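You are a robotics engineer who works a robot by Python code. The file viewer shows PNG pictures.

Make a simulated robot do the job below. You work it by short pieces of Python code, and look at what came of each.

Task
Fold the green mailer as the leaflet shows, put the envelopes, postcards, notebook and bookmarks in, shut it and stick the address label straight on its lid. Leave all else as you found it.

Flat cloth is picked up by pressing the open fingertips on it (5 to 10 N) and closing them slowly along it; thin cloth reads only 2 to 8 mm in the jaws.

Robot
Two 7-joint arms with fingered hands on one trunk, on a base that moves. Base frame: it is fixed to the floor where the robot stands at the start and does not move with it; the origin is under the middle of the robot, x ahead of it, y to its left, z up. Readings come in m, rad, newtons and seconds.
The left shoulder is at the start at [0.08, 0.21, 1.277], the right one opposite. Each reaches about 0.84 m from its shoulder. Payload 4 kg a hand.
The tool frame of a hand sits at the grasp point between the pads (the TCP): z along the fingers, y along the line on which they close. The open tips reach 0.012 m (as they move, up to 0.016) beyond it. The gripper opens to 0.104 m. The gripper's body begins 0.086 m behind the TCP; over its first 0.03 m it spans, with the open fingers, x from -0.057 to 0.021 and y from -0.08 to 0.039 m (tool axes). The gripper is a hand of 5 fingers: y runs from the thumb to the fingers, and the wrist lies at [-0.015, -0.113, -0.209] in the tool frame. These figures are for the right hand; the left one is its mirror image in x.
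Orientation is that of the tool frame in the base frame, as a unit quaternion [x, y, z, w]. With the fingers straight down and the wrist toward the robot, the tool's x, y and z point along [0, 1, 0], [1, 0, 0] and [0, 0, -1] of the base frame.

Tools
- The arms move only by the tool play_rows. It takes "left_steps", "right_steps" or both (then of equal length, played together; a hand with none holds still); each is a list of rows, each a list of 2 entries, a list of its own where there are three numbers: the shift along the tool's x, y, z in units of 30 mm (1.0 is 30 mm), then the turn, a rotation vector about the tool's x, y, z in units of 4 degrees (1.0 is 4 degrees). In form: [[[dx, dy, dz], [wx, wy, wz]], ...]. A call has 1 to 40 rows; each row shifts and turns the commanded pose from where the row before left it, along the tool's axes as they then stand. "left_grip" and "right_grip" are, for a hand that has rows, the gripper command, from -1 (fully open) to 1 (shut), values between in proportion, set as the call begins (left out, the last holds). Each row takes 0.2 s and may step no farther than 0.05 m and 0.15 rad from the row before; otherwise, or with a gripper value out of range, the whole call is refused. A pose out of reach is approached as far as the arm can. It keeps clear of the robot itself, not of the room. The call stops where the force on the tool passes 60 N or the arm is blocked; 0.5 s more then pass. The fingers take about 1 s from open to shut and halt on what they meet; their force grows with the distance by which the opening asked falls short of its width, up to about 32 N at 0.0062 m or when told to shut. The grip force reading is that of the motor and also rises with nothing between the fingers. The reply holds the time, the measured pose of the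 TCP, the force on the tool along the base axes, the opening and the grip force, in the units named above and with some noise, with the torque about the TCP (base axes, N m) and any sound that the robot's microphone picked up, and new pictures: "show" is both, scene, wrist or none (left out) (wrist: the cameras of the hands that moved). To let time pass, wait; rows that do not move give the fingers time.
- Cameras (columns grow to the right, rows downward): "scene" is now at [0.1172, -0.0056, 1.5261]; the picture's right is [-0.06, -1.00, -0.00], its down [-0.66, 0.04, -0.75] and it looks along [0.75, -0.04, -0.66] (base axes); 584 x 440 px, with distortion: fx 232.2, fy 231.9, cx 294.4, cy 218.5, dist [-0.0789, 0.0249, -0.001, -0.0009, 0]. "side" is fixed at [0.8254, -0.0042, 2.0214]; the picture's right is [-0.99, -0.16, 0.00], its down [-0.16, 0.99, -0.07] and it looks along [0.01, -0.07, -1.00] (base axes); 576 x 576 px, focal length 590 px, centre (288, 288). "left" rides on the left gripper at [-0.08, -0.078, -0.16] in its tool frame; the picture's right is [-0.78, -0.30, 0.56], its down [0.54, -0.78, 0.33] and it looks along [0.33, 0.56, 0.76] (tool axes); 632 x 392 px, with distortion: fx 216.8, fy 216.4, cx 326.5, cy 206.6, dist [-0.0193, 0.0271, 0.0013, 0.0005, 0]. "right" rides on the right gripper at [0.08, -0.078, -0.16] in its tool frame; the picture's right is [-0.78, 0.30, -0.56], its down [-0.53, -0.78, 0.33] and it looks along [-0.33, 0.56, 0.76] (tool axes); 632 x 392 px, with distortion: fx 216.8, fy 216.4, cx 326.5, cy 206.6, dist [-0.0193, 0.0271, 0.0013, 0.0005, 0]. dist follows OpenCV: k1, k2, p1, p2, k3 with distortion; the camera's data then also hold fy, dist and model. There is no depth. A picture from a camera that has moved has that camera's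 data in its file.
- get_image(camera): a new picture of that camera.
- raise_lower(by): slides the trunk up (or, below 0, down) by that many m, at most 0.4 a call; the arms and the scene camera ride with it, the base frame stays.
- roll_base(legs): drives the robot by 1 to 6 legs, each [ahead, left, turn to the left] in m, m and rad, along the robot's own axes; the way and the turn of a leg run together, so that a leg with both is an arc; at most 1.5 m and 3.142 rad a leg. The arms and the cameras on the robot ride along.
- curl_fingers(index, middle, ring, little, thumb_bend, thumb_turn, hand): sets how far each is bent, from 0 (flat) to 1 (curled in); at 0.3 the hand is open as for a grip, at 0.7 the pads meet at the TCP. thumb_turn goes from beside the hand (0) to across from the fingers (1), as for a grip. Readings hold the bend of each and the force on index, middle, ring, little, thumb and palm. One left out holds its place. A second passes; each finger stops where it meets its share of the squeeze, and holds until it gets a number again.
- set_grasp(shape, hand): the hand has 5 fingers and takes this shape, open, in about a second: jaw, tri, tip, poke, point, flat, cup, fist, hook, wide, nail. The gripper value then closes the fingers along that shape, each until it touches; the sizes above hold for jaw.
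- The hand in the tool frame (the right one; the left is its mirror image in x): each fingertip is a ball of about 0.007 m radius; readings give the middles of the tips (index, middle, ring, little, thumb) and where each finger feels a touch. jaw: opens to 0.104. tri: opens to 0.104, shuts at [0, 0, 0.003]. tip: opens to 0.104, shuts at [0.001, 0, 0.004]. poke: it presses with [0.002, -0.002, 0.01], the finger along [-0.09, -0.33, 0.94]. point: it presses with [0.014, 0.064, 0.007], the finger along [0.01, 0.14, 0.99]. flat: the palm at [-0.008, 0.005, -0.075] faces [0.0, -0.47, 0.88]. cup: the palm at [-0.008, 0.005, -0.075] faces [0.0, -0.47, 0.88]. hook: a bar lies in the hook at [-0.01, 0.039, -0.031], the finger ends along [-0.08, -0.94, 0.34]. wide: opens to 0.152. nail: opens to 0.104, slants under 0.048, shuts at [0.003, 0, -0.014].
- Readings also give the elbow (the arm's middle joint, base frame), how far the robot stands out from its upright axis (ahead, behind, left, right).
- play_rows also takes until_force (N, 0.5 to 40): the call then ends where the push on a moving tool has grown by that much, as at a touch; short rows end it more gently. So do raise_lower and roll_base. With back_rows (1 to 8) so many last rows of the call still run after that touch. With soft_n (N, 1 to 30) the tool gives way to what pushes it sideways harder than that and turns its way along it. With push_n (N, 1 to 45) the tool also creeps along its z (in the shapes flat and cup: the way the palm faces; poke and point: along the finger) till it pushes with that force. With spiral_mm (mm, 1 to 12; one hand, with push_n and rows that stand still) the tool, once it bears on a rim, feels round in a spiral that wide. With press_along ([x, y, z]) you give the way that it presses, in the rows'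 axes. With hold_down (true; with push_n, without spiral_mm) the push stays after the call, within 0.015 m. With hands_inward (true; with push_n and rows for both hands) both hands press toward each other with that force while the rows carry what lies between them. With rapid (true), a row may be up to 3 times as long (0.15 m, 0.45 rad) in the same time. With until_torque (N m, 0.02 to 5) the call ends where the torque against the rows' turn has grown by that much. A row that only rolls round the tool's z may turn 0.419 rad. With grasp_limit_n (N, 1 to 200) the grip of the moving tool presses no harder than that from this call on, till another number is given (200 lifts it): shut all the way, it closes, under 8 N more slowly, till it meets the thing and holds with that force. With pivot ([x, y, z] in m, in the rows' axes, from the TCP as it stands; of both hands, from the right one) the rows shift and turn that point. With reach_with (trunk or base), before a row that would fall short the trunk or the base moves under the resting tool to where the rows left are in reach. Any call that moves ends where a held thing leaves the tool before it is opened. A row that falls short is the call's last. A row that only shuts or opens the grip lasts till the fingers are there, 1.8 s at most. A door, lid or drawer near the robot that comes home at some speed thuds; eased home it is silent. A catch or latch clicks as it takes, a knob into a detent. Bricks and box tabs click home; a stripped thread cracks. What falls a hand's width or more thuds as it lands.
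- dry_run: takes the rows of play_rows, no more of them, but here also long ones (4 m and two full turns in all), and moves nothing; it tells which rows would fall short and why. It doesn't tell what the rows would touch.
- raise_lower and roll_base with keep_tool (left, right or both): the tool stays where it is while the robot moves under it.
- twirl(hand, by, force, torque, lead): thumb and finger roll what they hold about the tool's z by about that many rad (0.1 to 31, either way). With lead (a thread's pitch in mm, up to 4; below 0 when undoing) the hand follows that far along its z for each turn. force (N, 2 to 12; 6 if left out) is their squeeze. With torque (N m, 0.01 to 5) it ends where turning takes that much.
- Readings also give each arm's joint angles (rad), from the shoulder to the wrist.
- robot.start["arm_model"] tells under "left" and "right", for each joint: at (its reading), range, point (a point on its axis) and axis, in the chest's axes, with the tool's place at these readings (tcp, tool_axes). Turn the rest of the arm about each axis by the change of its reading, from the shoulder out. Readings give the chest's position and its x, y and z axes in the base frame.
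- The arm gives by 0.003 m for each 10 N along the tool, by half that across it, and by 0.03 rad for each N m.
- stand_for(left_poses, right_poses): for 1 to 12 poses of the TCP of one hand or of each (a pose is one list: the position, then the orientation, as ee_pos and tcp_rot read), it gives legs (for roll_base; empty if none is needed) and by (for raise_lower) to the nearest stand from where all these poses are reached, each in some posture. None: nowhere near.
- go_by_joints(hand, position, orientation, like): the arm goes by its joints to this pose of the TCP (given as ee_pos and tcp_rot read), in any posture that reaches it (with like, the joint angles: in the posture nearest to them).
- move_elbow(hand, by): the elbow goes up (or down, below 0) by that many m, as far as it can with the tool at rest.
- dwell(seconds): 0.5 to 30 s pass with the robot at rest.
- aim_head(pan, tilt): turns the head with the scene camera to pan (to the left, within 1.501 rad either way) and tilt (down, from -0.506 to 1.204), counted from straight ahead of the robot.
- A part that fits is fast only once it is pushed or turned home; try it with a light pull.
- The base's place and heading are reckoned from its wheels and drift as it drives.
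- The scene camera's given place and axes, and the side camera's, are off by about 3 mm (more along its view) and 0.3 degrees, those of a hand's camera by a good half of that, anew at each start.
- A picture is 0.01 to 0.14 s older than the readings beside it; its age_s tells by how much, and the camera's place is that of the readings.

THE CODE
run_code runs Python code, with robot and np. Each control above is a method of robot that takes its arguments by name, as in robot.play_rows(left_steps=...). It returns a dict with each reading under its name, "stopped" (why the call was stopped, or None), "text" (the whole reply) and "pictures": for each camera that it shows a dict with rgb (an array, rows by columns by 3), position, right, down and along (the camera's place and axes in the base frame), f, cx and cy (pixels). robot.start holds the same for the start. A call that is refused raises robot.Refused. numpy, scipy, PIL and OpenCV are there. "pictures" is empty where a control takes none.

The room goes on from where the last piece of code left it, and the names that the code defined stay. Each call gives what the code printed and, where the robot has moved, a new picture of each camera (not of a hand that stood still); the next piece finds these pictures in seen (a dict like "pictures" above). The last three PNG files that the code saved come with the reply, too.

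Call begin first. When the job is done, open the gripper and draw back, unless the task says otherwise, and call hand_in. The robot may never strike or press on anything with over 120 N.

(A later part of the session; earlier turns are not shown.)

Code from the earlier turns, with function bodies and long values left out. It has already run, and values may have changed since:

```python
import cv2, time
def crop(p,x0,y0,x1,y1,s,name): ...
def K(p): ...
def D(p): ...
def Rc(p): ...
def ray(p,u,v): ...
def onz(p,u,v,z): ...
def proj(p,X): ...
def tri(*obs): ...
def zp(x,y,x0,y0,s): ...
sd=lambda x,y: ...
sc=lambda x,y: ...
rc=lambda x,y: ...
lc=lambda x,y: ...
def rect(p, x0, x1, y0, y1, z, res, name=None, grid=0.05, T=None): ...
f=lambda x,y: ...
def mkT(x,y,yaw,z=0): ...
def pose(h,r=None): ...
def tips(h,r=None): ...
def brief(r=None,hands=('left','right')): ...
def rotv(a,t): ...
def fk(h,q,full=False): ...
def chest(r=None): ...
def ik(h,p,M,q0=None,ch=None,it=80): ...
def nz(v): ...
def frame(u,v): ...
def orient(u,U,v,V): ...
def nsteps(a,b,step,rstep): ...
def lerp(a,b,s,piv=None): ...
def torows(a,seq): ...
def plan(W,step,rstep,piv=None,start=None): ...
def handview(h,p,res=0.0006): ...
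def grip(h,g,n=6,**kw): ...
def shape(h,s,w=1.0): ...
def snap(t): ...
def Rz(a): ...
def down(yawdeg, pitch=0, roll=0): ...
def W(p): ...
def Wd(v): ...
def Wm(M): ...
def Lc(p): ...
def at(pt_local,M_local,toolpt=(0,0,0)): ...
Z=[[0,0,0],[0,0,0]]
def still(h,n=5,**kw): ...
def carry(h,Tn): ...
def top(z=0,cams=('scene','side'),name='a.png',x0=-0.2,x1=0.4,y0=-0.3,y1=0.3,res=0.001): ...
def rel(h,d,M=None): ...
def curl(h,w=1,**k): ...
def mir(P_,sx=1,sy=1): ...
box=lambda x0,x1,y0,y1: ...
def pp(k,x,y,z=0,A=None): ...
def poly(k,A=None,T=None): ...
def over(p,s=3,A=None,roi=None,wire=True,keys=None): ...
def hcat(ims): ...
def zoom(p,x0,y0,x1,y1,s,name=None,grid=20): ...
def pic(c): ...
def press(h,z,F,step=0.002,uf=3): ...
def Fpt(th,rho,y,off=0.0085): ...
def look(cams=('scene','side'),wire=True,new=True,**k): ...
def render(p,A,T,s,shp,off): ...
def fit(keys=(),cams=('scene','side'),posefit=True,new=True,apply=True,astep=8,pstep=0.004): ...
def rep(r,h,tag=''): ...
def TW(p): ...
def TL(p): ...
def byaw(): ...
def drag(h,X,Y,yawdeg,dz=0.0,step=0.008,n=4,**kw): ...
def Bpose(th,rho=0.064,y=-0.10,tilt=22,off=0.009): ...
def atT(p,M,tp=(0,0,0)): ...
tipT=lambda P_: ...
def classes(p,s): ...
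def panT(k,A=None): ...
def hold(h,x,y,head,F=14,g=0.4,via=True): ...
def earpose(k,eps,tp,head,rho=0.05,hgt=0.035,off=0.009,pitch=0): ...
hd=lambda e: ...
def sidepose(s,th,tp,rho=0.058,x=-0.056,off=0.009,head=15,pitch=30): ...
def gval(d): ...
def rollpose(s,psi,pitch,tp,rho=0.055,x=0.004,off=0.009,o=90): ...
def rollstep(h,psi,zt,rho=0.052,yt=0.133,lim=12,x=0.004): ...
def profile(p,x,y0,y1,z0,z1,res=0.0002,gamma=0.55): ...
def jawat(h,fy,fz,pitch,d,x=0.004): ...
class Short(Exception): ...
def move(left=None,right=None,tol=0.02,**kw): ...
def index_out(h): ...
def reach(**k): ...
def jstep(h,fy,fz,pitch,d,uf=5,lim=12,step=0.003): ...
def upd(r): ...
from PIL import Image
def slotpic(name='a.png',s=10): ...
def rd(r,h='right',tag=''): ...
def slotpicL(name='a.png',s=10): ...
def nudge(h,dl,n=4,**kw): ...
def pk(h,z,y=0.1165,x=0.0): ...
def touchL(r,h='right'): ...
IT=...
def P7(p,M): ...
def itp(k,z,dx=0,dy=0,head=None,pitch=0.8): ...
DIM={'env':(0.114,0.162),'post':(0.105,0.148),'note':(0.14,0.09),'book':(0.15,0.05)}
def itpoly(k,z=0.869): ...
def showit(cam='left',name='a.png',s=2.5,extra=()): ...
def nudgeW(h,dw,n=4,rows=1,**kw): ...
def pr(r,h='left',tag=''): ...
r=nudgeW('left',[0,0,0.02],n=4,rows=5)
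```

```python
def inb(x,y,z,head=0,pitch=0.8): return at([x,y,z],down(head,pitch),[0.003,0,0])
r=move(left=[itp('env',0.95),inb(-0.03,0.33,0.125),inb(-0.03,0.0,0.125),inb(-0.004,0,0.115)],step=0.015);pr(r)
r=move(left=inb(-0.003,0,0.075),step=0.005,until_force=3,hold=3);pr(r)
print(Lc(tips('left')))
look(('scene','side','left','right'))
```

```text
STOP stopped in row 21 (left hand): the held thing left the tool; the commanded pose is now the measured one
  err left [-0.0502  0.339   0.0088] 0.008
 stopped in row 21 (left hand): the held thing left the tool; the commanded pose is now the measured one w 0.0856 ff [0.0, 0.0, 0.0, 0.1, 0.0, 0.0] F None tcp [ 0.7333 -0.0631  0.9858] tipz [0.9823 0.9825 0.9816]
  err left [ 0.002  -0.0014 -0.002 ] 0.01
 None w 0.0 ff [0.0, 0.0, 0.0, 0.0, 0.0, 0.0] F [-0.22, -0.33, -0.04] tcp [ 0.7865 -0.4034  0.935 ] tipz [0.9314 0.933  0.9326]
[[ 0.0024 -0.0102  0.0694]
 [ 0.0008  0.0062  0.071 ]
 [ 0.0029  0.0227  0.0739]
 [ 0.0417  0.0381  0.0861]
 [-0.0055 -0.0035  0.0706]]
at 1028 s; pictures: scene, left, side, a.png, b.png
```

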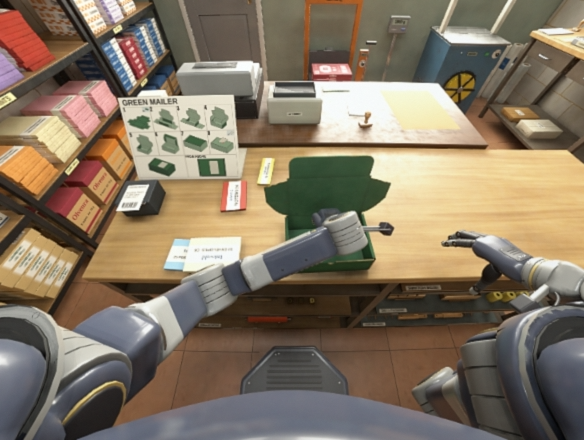

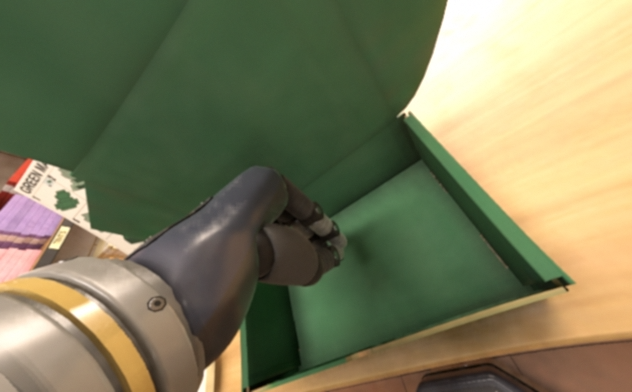

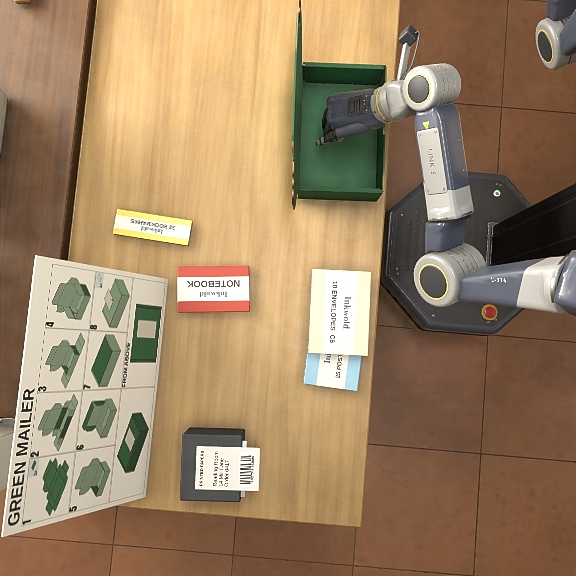

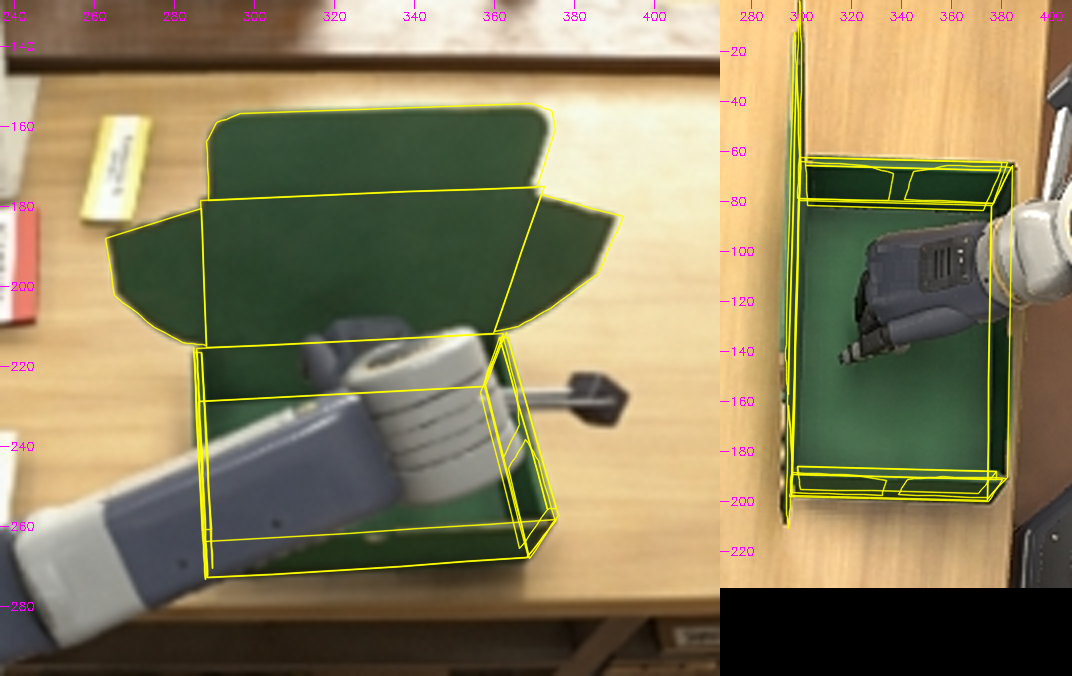

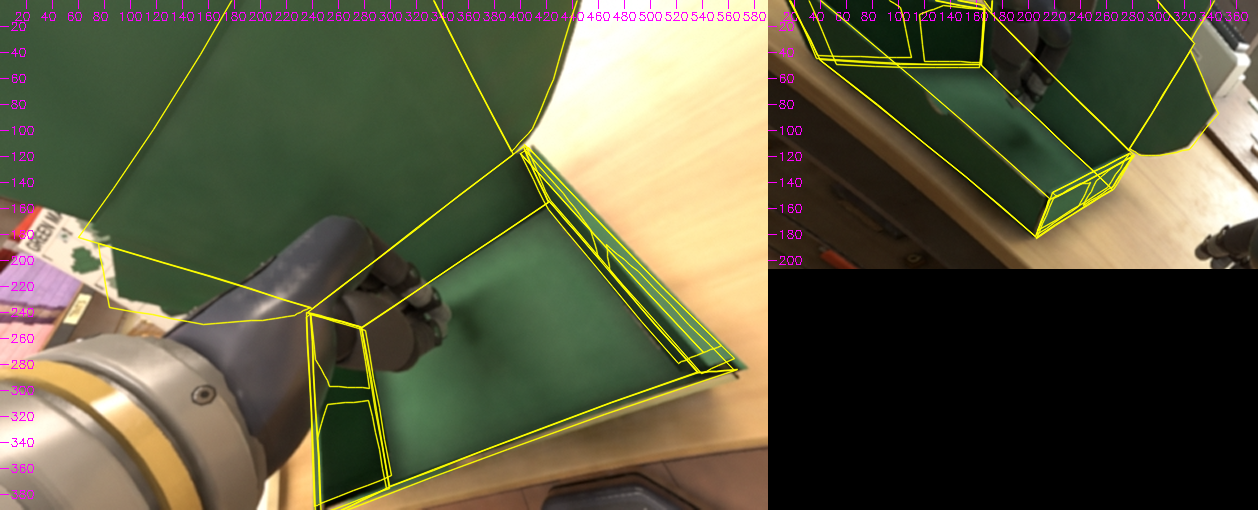

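```python
r=move(left=[inb(-0.02,0,0.14),inb(-0.05,0.25,0.17)],step=0.02)
Mh=Rz(-25)@np.array([[0,0,-1.],[0,1,0],[1,0,0]]).T
tgt=(np.array([0.80,-0.10,1.13]),Mh)
r=move(left=tgt,dry=True)
if 'every row' in r['text']:
    r=move(left=tgt)
    ims=[]
    for w in (0.112,0.10,0.087):
        r=grip('left',1-2*w/0.152,8,grasp_limit_n=200);r=still('left',2)
        p=pic('side');ph,M=pose('left');T=np.eye(4);T[:3,:3]=np.array([-M[:,2],M[:,1],np.cross(-M[:,2],M[:,1])]).T;T[:3,3]=ph
        im=rect(p,-0.03,0.14,-0.1,0.1,0,0.0004,T=T,grid=0.02)
        for t in np.array(r['left_fingertips'])[[0,4]]: cv2.circle(im,(int((0.1-t[1])/0.0004),int((0.14+t[2])/0.0004)),17,(0,255,255),1)
        ims.append(im)
    Image.fromarray(hcat(ims)).save('a.png')
```

```text
every row is in reach
left fingertips at the last pose, as now bent (base frame): [[0.807, -0.099, 1.136], [0.805, -0.1, 1.119], [0.803, -0.097, 1.103], [0.808, -0.056, 1.087], [0.801, -0.105, 1.129]]
at 1048 s; pictures: scene, left, side, a.png
```

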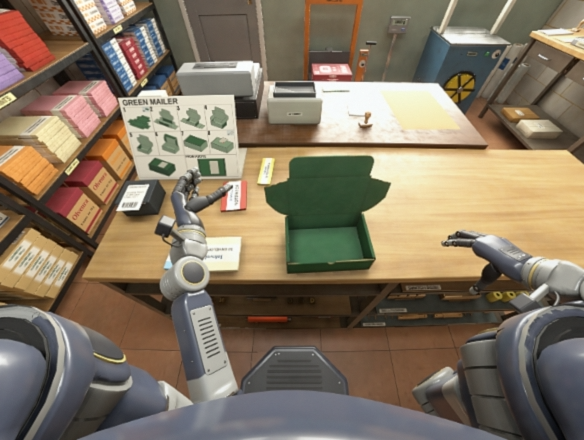

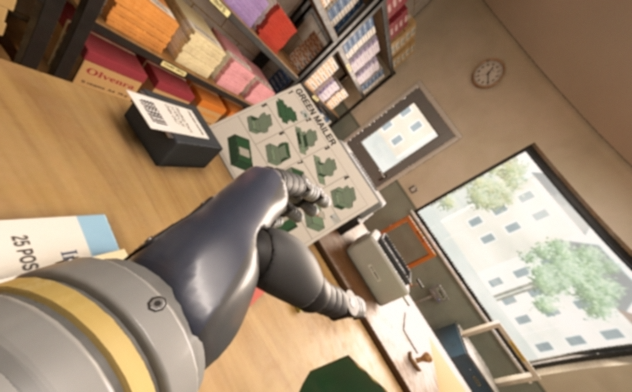

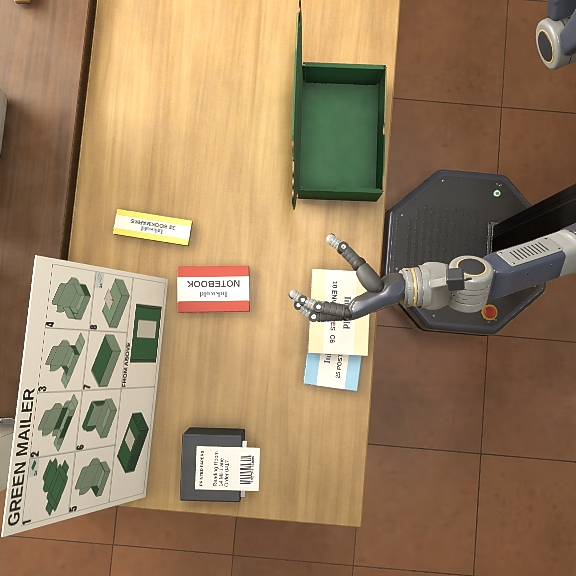

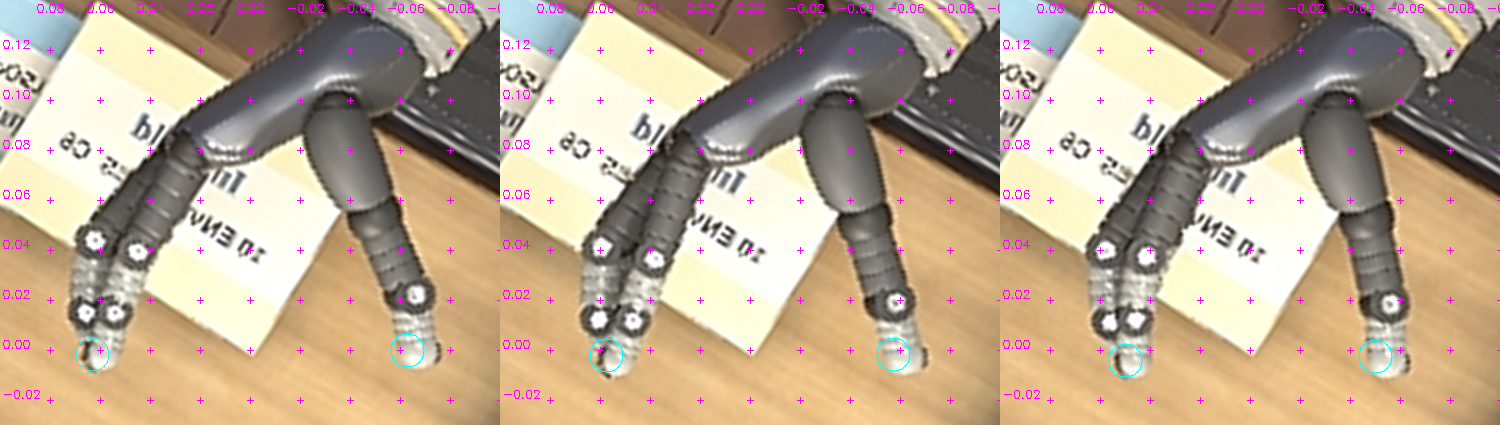

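```python
grip('left',1-2*0.13/0.152,3)
r=move(left=[(np.array([0.76,-0.12,1.05]),down(-10,40)),(np.array([0.72,-0.02,0.95]),down(5,0))],hold=2)
P={c:pic(c) for c in ('side','scene','left')}
a=rect(P['side'],0.62,0.84,-0.2,0.14,0.872,0.0005,grid=0.02);b=rect(P['left'],0.62,0.84,-0.2,0.14,0.872,0.0005,grid=0.02)
Image.fromarray(hcat([a,b])).save('b.png')
Image.fromarray(P['left']['rgb']).resize((1580,980),Image.BICUBIC).save('c.png')
```

```text
at 1057 s; pictures: scene, left, side, b.png, c.png
```

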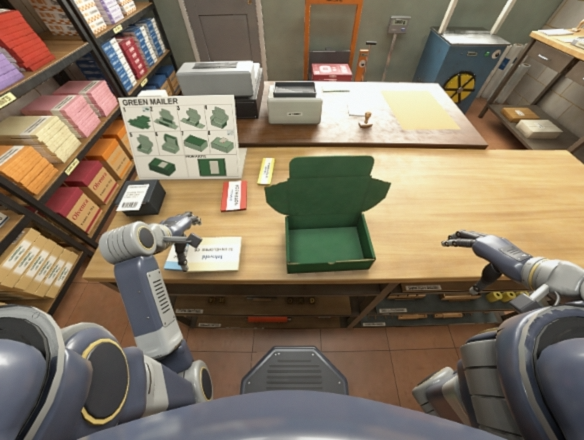

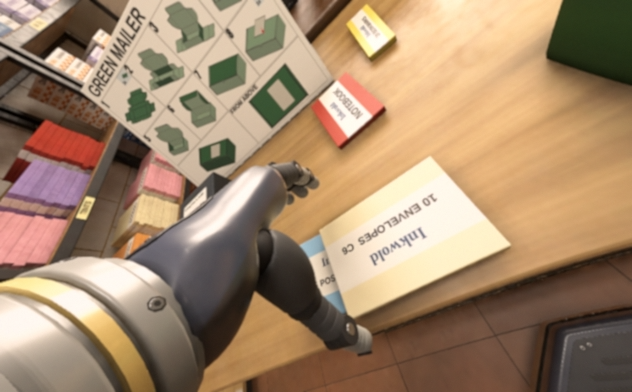

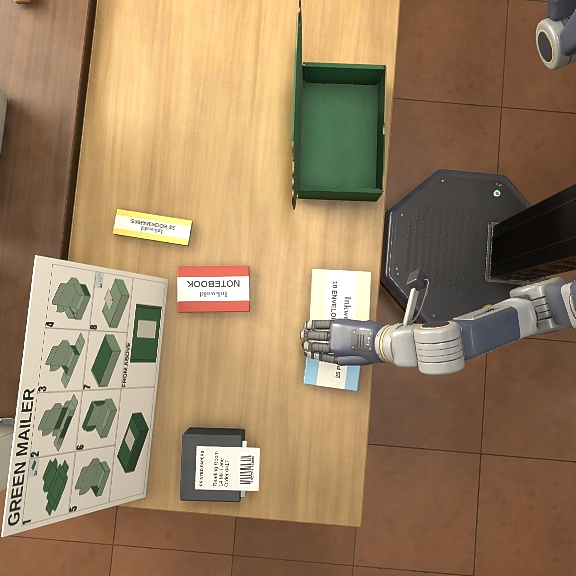

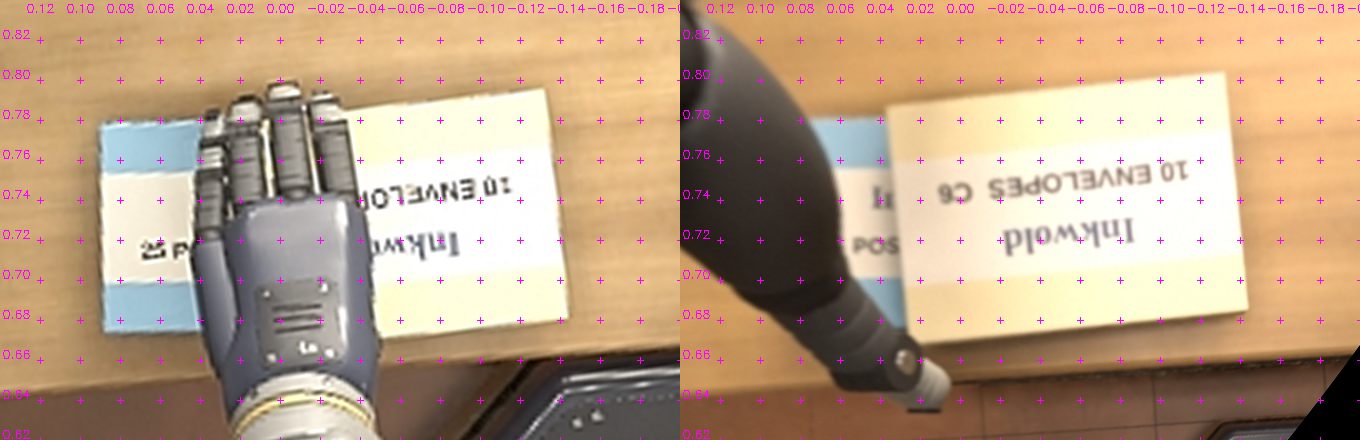

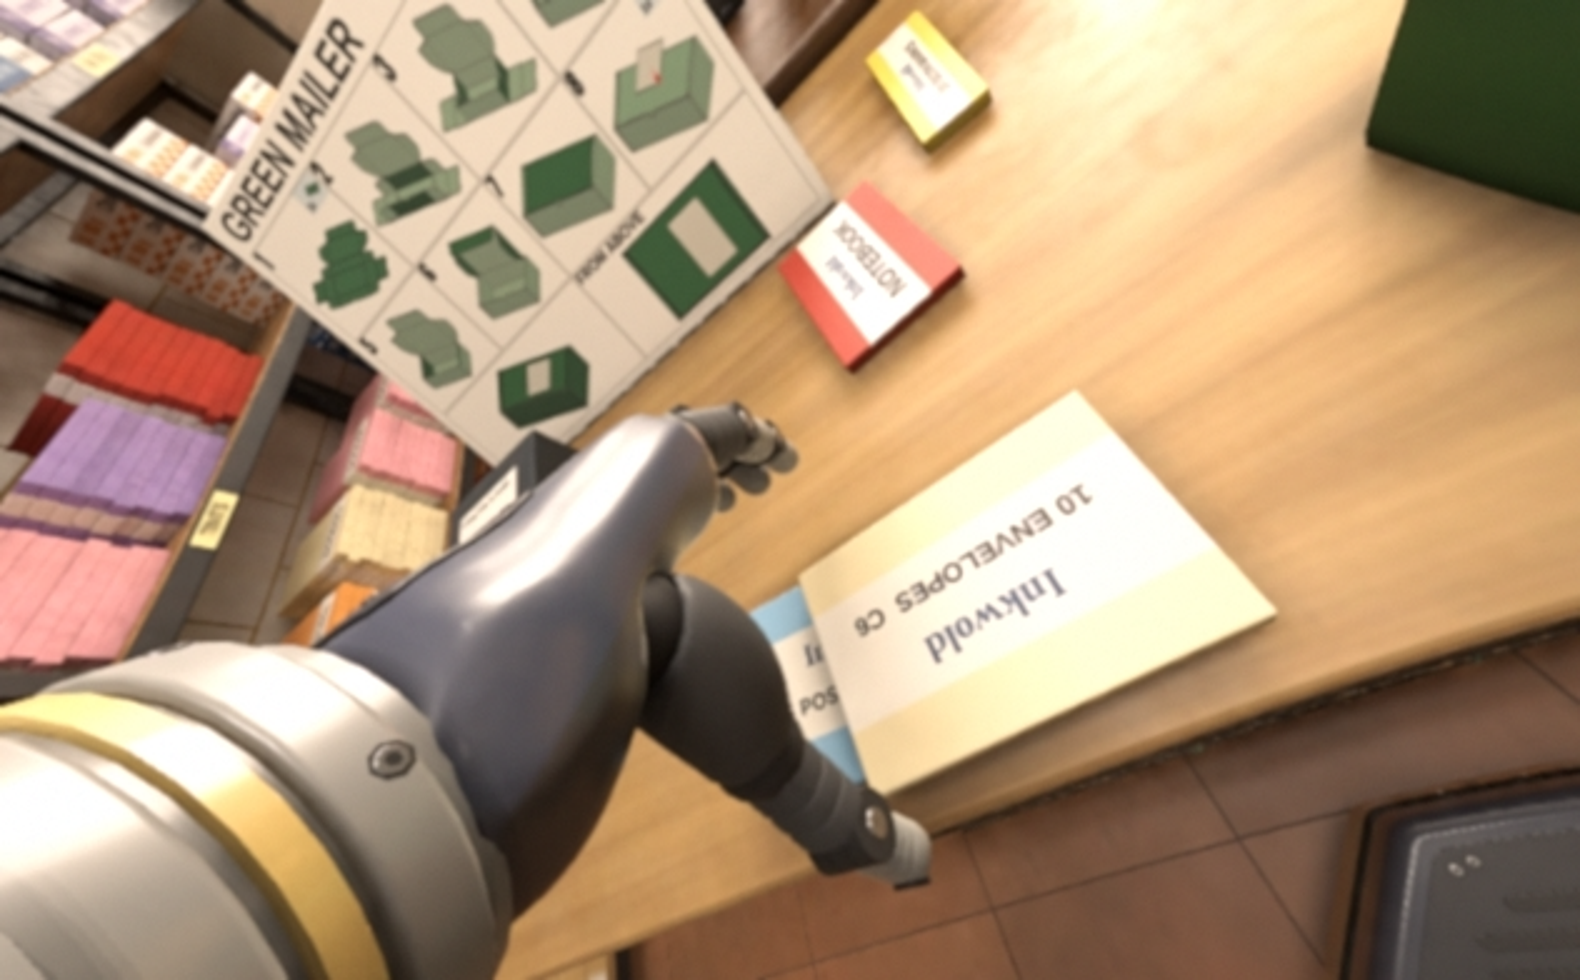

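```python
IT['env']=(0.731,-0.056,5.9,0.114)
r=move(left=itp('env',0.90),hold=2)
r=move(left=itp('env',0.868),step=0.003,until_force=2.5,hold=3);pr(r)
r=nudgeW('left',[0,0,0.003],n=4,left_grip=1-2*0.121/0.152,grasp_limit_n=7);pr(r)
r=still('left',10,left_grip=1.0,grasp_limit_n=7);pr(r)
def tch(r,h='left'):
    ls=[l for l in r['text'].split('\n') if l.startswith(h+'_touch')];return ls[0] if ls else ''
print(tch(r),r['left_fingertips'])
r=nudgeW('left',[0,0,0.010],n=3,rows=3);pr(r);print(tch(r))
p0=pic('left');t0=r['t']
for i in range(2):
    r=still('left',10);pr(r,tag=str(r['t']));print(tch(r))
p1=pic('left')
Image.fromarray(hcat([zoom(p0,250,120,500,380,3),zoom(p1,250,120,500,380,3)])).save('a.png')
```

```text
None w 0.1299 ff [0.0, 0.0, 0.0, 0.1, 0.1, 0.0] F [0.08, 0.14, 0.06] tcp [ 0.733  -0.0602  0.8686] tipz [0.8758 0.8737 0.874 ]
 None w 0.1219 ff [0.1, 0.1, 0.0, 0.0, 0.0, 0.0] F [0.04, -0.06, -0.05] tcp [ 0.7322 -0.0605  0.872 ] tipz [0.8747 0.8739 0.8736]
 None w 0.1144 ff [2.6, 2.3, 2.8, 0.0, 7.3, 0.0] F [-0.35, -0.03, 1.28] tcp [ 0.7325 -0.0606  0.8724] tipz [0.8747 0.8709 0.8725]
left_touch: [[-0.0067, 0.0573, -0.0107], [0.0116, 0.0574, 0.0018], [0.0283, 0.0556, -0.0052], -, [-0.0004, -0.0561, -0.0117]] [[-0.0055, 0.0655, -0.0015], [0.0112, 0.0619, 0.0023], [0.0281, 0.0628, -0.0008], [0.0428, 0.0572, -0.0196], [-0.0004, -0.0622, -0.0009]]
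 None w 0.1138 ff [2.0, 2.3, 3.4, 0.1, 7.7, 0.0] F [0.02, 0.16, -0.85] tcp [ 0.7319 -0.0598  0.8812] tipz [0.8822 0.8789 0.8815]
left_touch: [[-0.0072, 0.0575, -0.0105], [0.011, 0.0568, 0.0024], [0.0284, 0.0556, -0.005], -, [-0.0017, -0.056, -0.012]]
1070.8 None w 0.1138 ff [2.1, 2.1, 3.8, 0.0, 7.9, 0.1] F [0.01, -0.1, -0.65] tcp [ 0.7319 -0.0598  0.881 ] tipz [0.882  0.8797 0.8813]
left_touch: [[-0.0072, 0.0571, -0.0099], [0.0116, 0.0564, 0.0032], [0.0281, 0.0555, -0.0046], -, [-0.0009, -0.0572, -0.0119]]
1072.9 None w 0.1134 ff [1.6, 2.8, 3.1, 0.0, 7.4, 0.0] F [-0.02, 0.08, -0.31] tcp [ 0.7319 -0.0599  0.881 ] tipz [0.8829 0.8782 0.881 ]
left_touch: [[-0.0072, 0.0566, -0.0098], [0.0117, 0.056, 0.0022], [0.0279, 0.0555, -0.004], -, [-0.001, -0.0558, -0.0121]]
at 1073 s; pictures: scene, left, side, a.png
```

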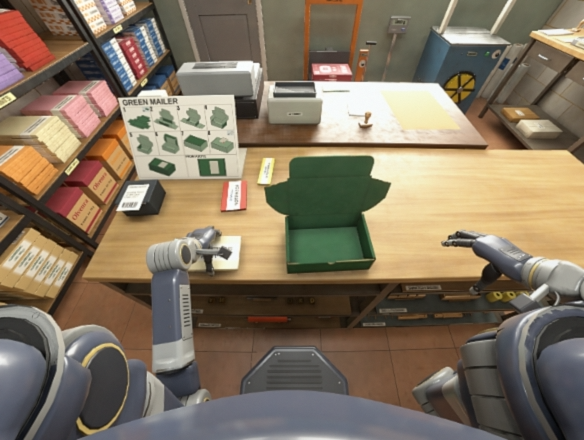

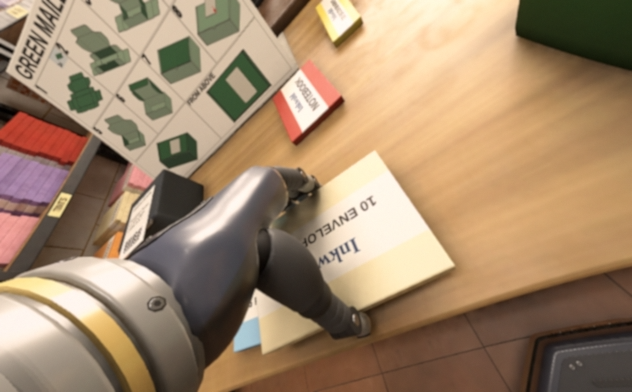

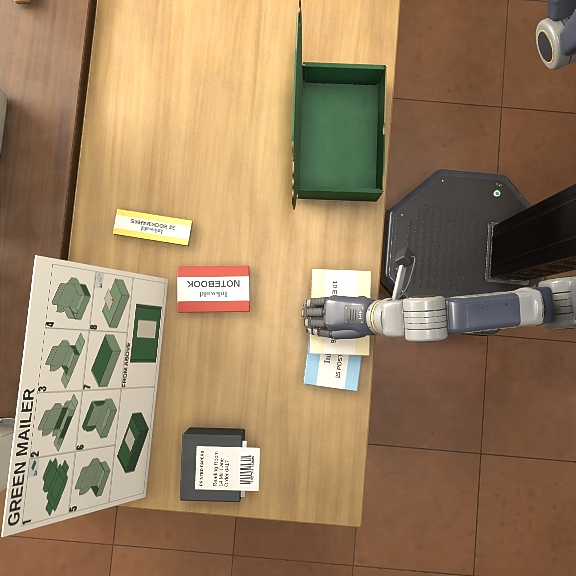

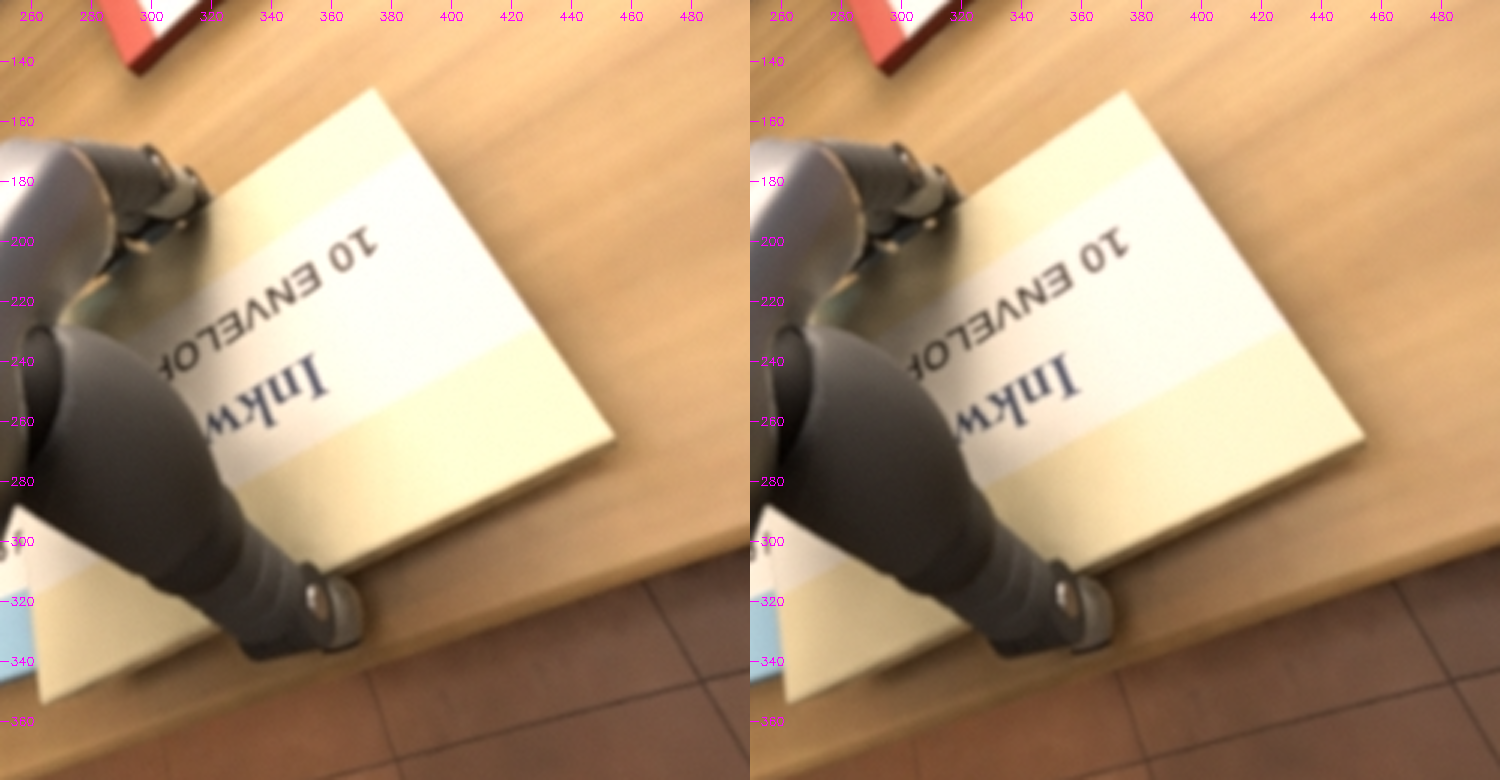

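```python
r=move(left=[itp('env',0.91,dx=0.005),inb(-0.018,0.26,0.10),inb(-0.015,0.0,0.10),inb(-0.003,0,0.095)],step=0.018);pr(r);print(tch(r))
if not r['stopped']:
    r=move(left=inb(-0.003,0,0.05),step=0.005,until_force=3,hold=2);pr(r);print(tch(r))
print(Lc(tips('left')))
look(('scene','side','left','right'))
```

```text
None w 0.1169 ff [0.9, 2.5, 2.7, 0.1, 6.1, 0.0] F None tcp [ 0.7865 -0.4013  0.9569] tipz [0.9593 0.9562 0.9566]
left_touch: [[-0.0052, 0.0565, -0.0105], [0.0116, 0.0559, 0.0021], [0.0281, 0.0561, -0.0037], -, [-0.0012, -0.0565, -0.0109]]
 None w 0.1137 ff [1.0, 2.4, 3.0, 0.0, 6.5, 0.1] F [0.19, 0.04, -0.85] tcp [ 0.7854 -0.4035  0.9119] tipz [0.9136 0.9098 0.9118]
left_touch: [[-0.007, 0.0564, -0.0102], [0.0111, 0.0561, 0.0018], [0.0284, 0.0561, -0.0041], -, [-0.0007, -0.0563, -0.013]]
[[ 0.0627 -0.0102  0.0516]
 [ 0.0589  0.0072  0.0478]
 [ 0.0587  0.024   0.0513]
 [ 0.0543  0.0385  0.0703]
 [-0.0653 -0.0048  0.0498]]
at 1083 s; pictures: scene, left, side, a.png, b.png
```

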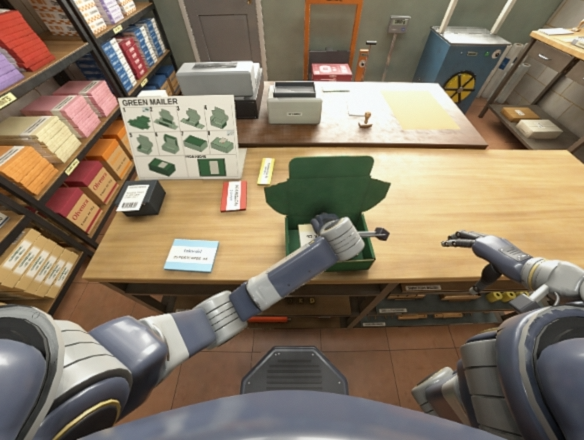

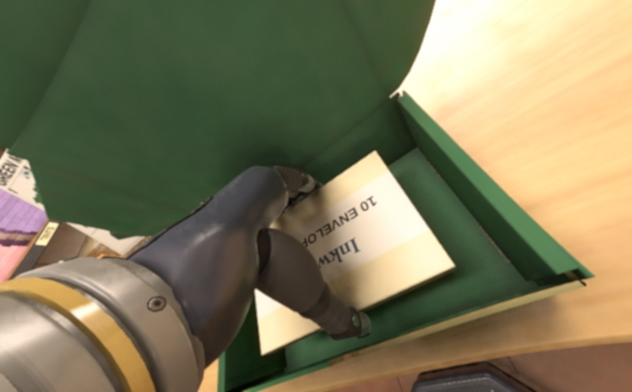

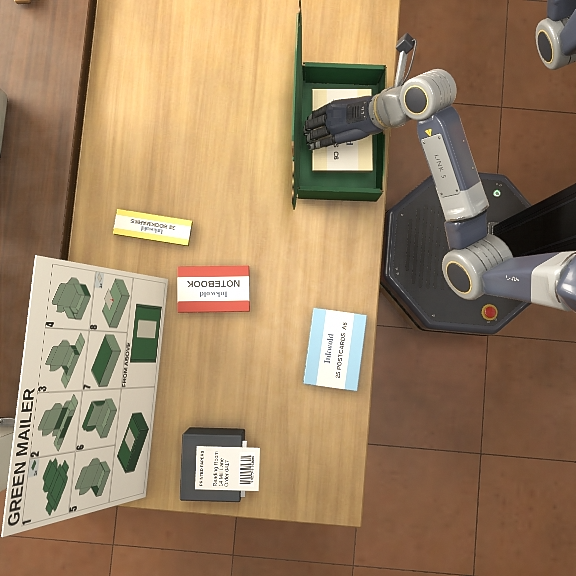

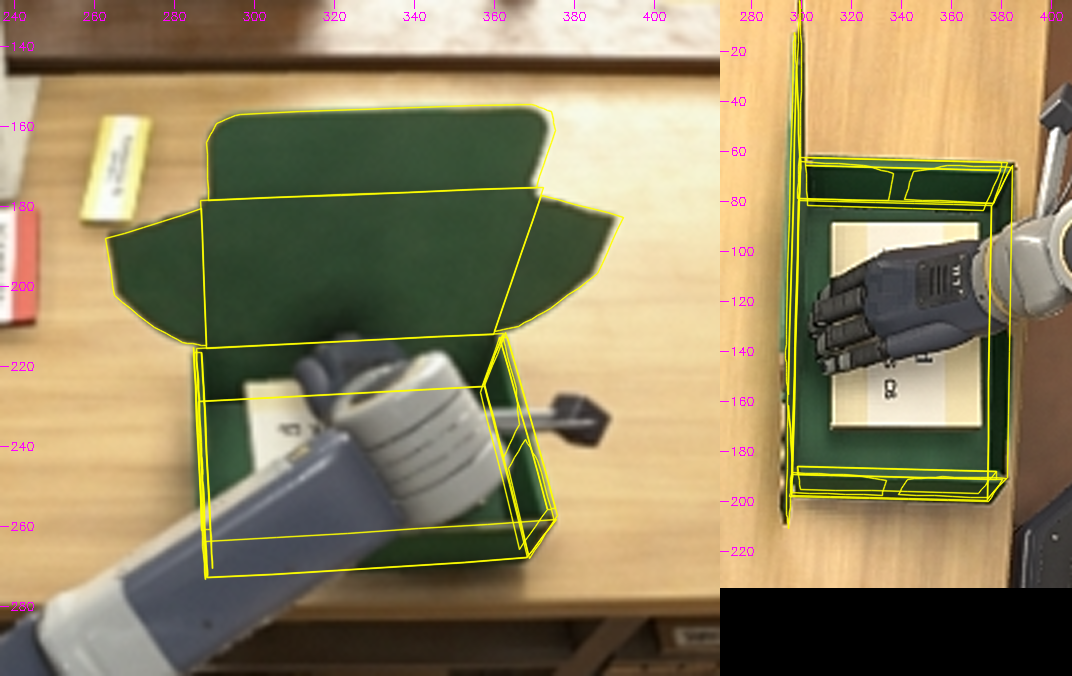

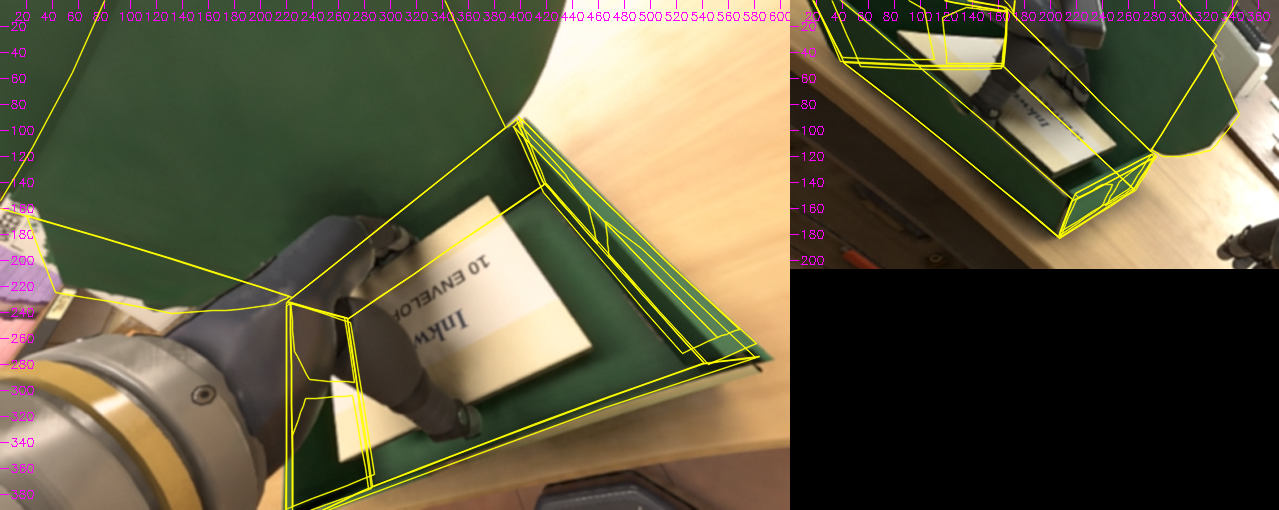

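```python
r=move(left=inb(-0.002,0,0.02),step=0.005,until_force=3)
r=move(left=inb(-0.002,0,0.0085),step=0.002,until_force=2.5,hold=2);pr(r)
r=still('left',5,left_grip=1-2*0.1205/0.152);pr(r);print(tch(r))
r=move(left=inb(-0.002,0,0.04),step=0.005,hold=2);pr(r)
r=move(left=[inb(-0.003,0,0.11),inb(-0.03,0.1,0.12),itp('post',0.95)],step=0.015,hold=2);pr(r)
fit(('lid',),posefit=True,astep=3)
look(('scene','side'))
p=showit(name='b.png',extra=[itpoly('post',0.872)])
```

```text
err left [-0.0019  0.0024 -0.0002] 0.005
STOP stopped in row 7 (left hand): the force on the tool changed by as much as was asked; the commanded pose now lies on the row's line, as far along as the tool got
 stopped in row 7 (left hand): the force on the tool changed by as much as was asked; the commanded pose now lies on the row's line, as far along as the tool got w 0.1152 ff [0.5, 2.7, 3.1, 0.0, 6.1, 0.0] F None tcp [ 0.7857 -0.4027  0.8731] tipz [0.8753 0.8711 0.873 ]
 None w 0.1187 ff [0.4, 0.5, 0.0, 0.0, 0.2, 0.0] F [-0.06, -0.01, -0.22] tcp [ 0.7857 -0.4027  0.8733] tipz [0.8755 0.8719 0.8753]
left_touch: [[-0.0069, 0.0573, -0.0027], [0.011, 0.0774, -0.0144], -, -, -]
 None w 0.1199 ff [0.1, 0.4, 0.0, 0.0, 0.0, 0.0] F [-0.44, -0.13, 0.19] tcp [ 0.7864 -0.4009  0.9024] tipz [0.9046 0.9046 0.9043]
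 None w 0.1199 ff [0.0, 0.1, 0.0, 0.1, 0.0, 0.1] F [-0.25, 0.3, -0.28] tcp [0.7277 0.0146 0.9515] tipz [0.9543 0.9538 0.9529]
fit d [0.0026 0.0007] yaw 7.21 {'lid': -2.0} cost 57155
at 1104 s; pictures: scene, left, side, a.png, b.png
```

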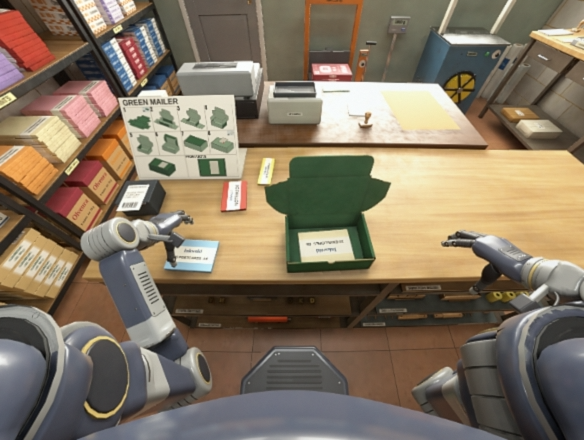

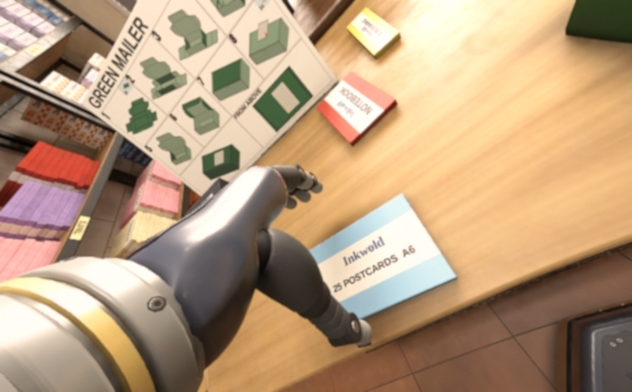

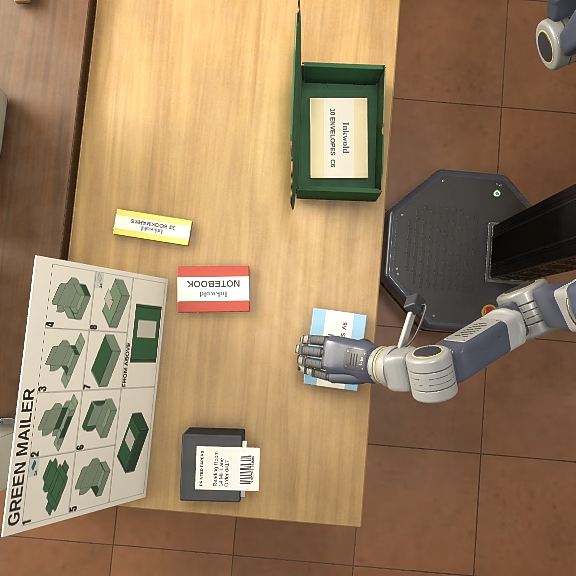

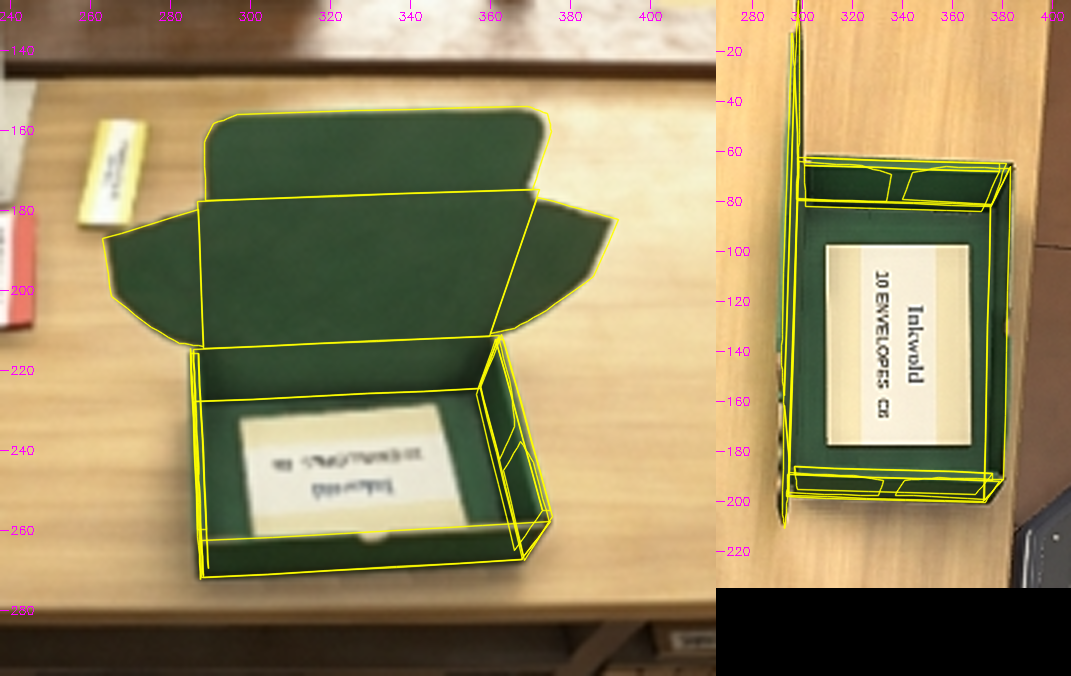

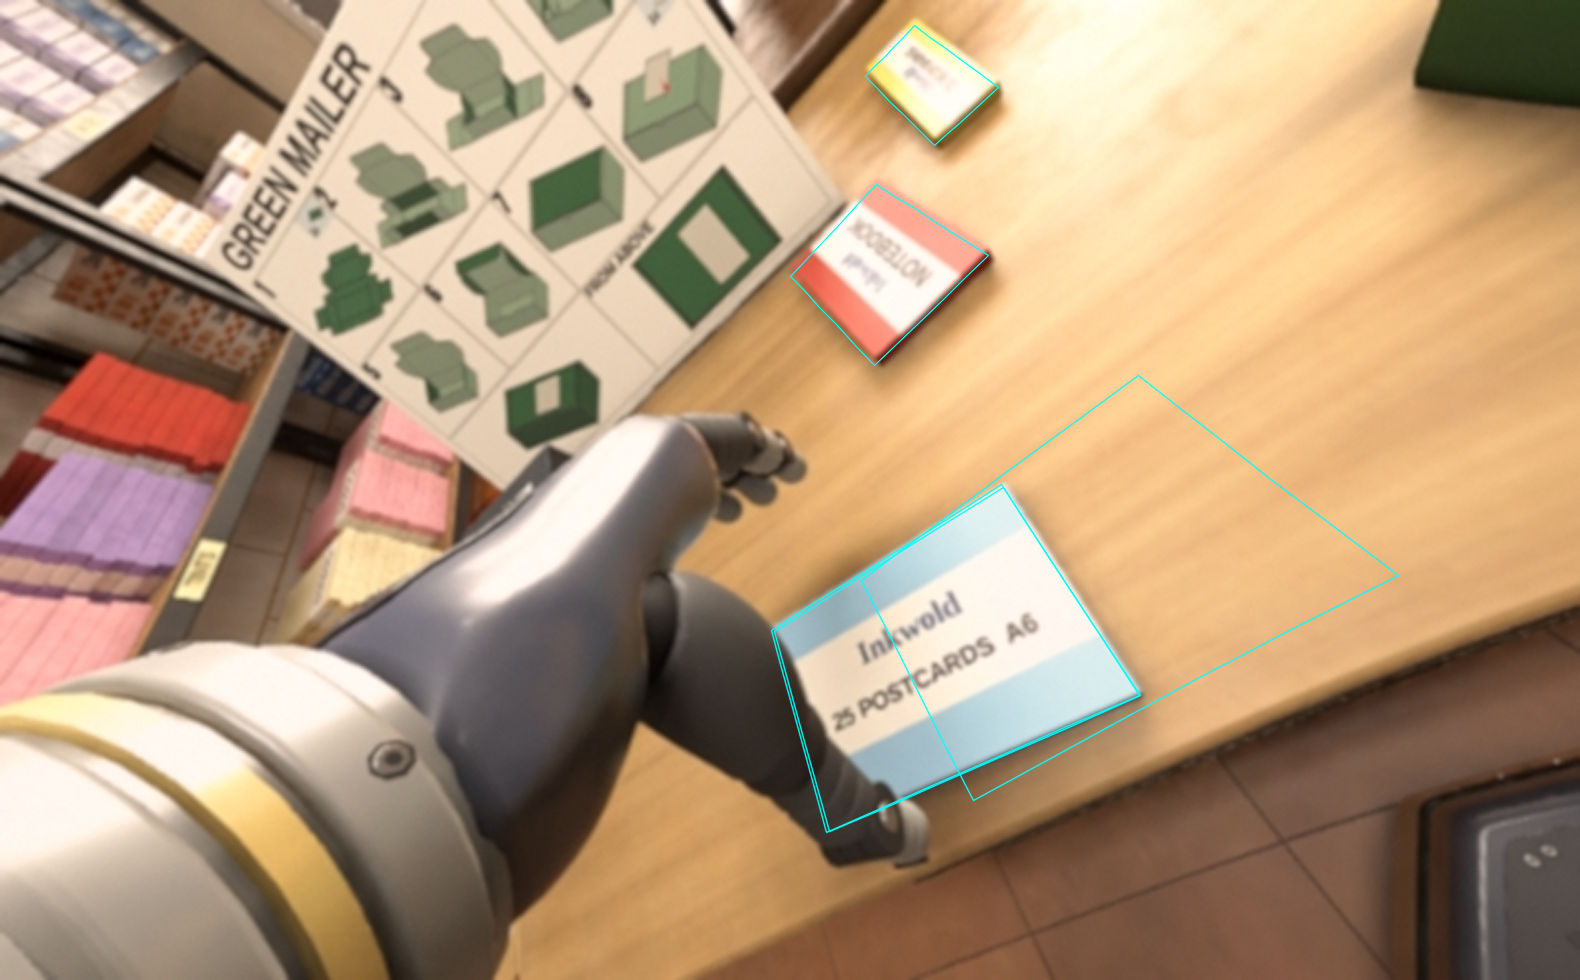

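```python
IT.pop('env',None)
grip('left',1-2*0.116/0.152,2)
r=move(left=itp('post',0.89),hold=3)
e=itp('post',0.89)[0]-pose('left')[0];print('err',e)
r=move(left=itp('post',0.865),step=0.002,until_force=2.5,hold=3);pr(r)
dz=0.8695-pose('left')[0][2]
r=nudgeW('left',[0,0,dz],n=4,left_grip=1-2*0.110/0.152,grasp_limit_n=6);pr(r)
r=still('left',10,left_grip=1.0,grasp_limit_n=6);pr(r)
print(tch(r),r['left_fingertips'])
r=nudgeW('left',[0,0,0.012],n=3,rows=3);pr(r);print(tch(r))
p0=pic('left')
for i in range(2):
    r=still('left',10);pr(r,tag=str(r['t']));print(tch(r))
p1=pic('left')
Image.fromarray(hcat([zoom(p0,250,120,500,380,3),zoom(p1,250,120,500,380,3)])).save('a.png')
```

```text
err left [ 0.0011 -0.0024 -0.0016] 0.006
err [-0.0011  0.0024  0.0016]
STOP stopped in row 13 (left hand): the force on the tool changed by as much as was asked; the commanded pose now lies on the row's line, as far along as the tool got
  err left [-0.002   0.0012  0.0022] 0.003
 stopped in row 13 (left hand): the force on the tool changed by as much as was asked; the commanded pose now lies on the row's line, as far along as the tool got w 0.1153 ff [0.1, 0.5, 0.0, 0.1, 0.1, 0.0] F None tcp [0.7271 0.0152 0.8672] tipz [0.8691 0.867  0.8673]
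 None w 0.101 ff [0.5, 0.7, 0.2, 0.0, 0.9, 0.0] F [-0.2, 0.09, 1.21] tcp [0.7301 0.0143 0.8686] tipz [0.8676 0.8662 0.8663]
 None w 0.1026 ff [3.5, 2.9, 1.3, 0.0, 7.0, 0.1] F [0.97, 0.16, 2.96] tcp [0.7277 0.0153 0.8709] tipz [0.8692 0.8681 0.8684]
left_touch: [[-0.0065, 0.0544, -0.0002], [0.0101, 0.056, 0.0055], [0.0289, 0.0543, 0.0006], -, [0.0, -0.0506, -0.0008]] [[-0.0056, 0.0599, 0.0023], [0.0116, 0.059, 0.0034], [0.0279, 0.0587, 0.0002], [0.0431, 0.0519, -0.0162], [-0.0001, -0.0579, 0.0019]]
 stopped in row 6 (left hand): the held thing left the tool; the commanded pose is now the measured one w 0.0923 ff [0.0, 0.0, 0.1, 0.0, 2.0, 0.0] F [-0.08, -0.34, 0.75] tcp [0.7272 0.0145 0.8818] tipz [0.8778 0.8785 0.8774]
left_touch: [-, -, -, -, [-0.001, -0.051, 0.0109]]
1117.7 stopped in row 2 (left hand): the held thing left the tool; the commanded pose is now the measured one w 0.0829 ff [0.0, 0.0, 0.1, 0.1, 1.7, 0.1] F [0.07, -0.38, 0.67] tcp [0.7283 0.0125 0.8839] tipz [0.8793 0.8805 0.8795]
left_touch: [-, -, -, -, [-0.0029, -0.0467, 0.0119]]
1120.2 None w 0.0331 ff [0.0, 0.1, 0.0, 0.0, 0.0, 0.0] F [-0.35, 0.0, 1.0] tcp [0.7283 0.0128 0.884 ] tipz [0.88   0.8804 0.8806]
at 1120 s; pictures: scene, left, side, a.png
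```

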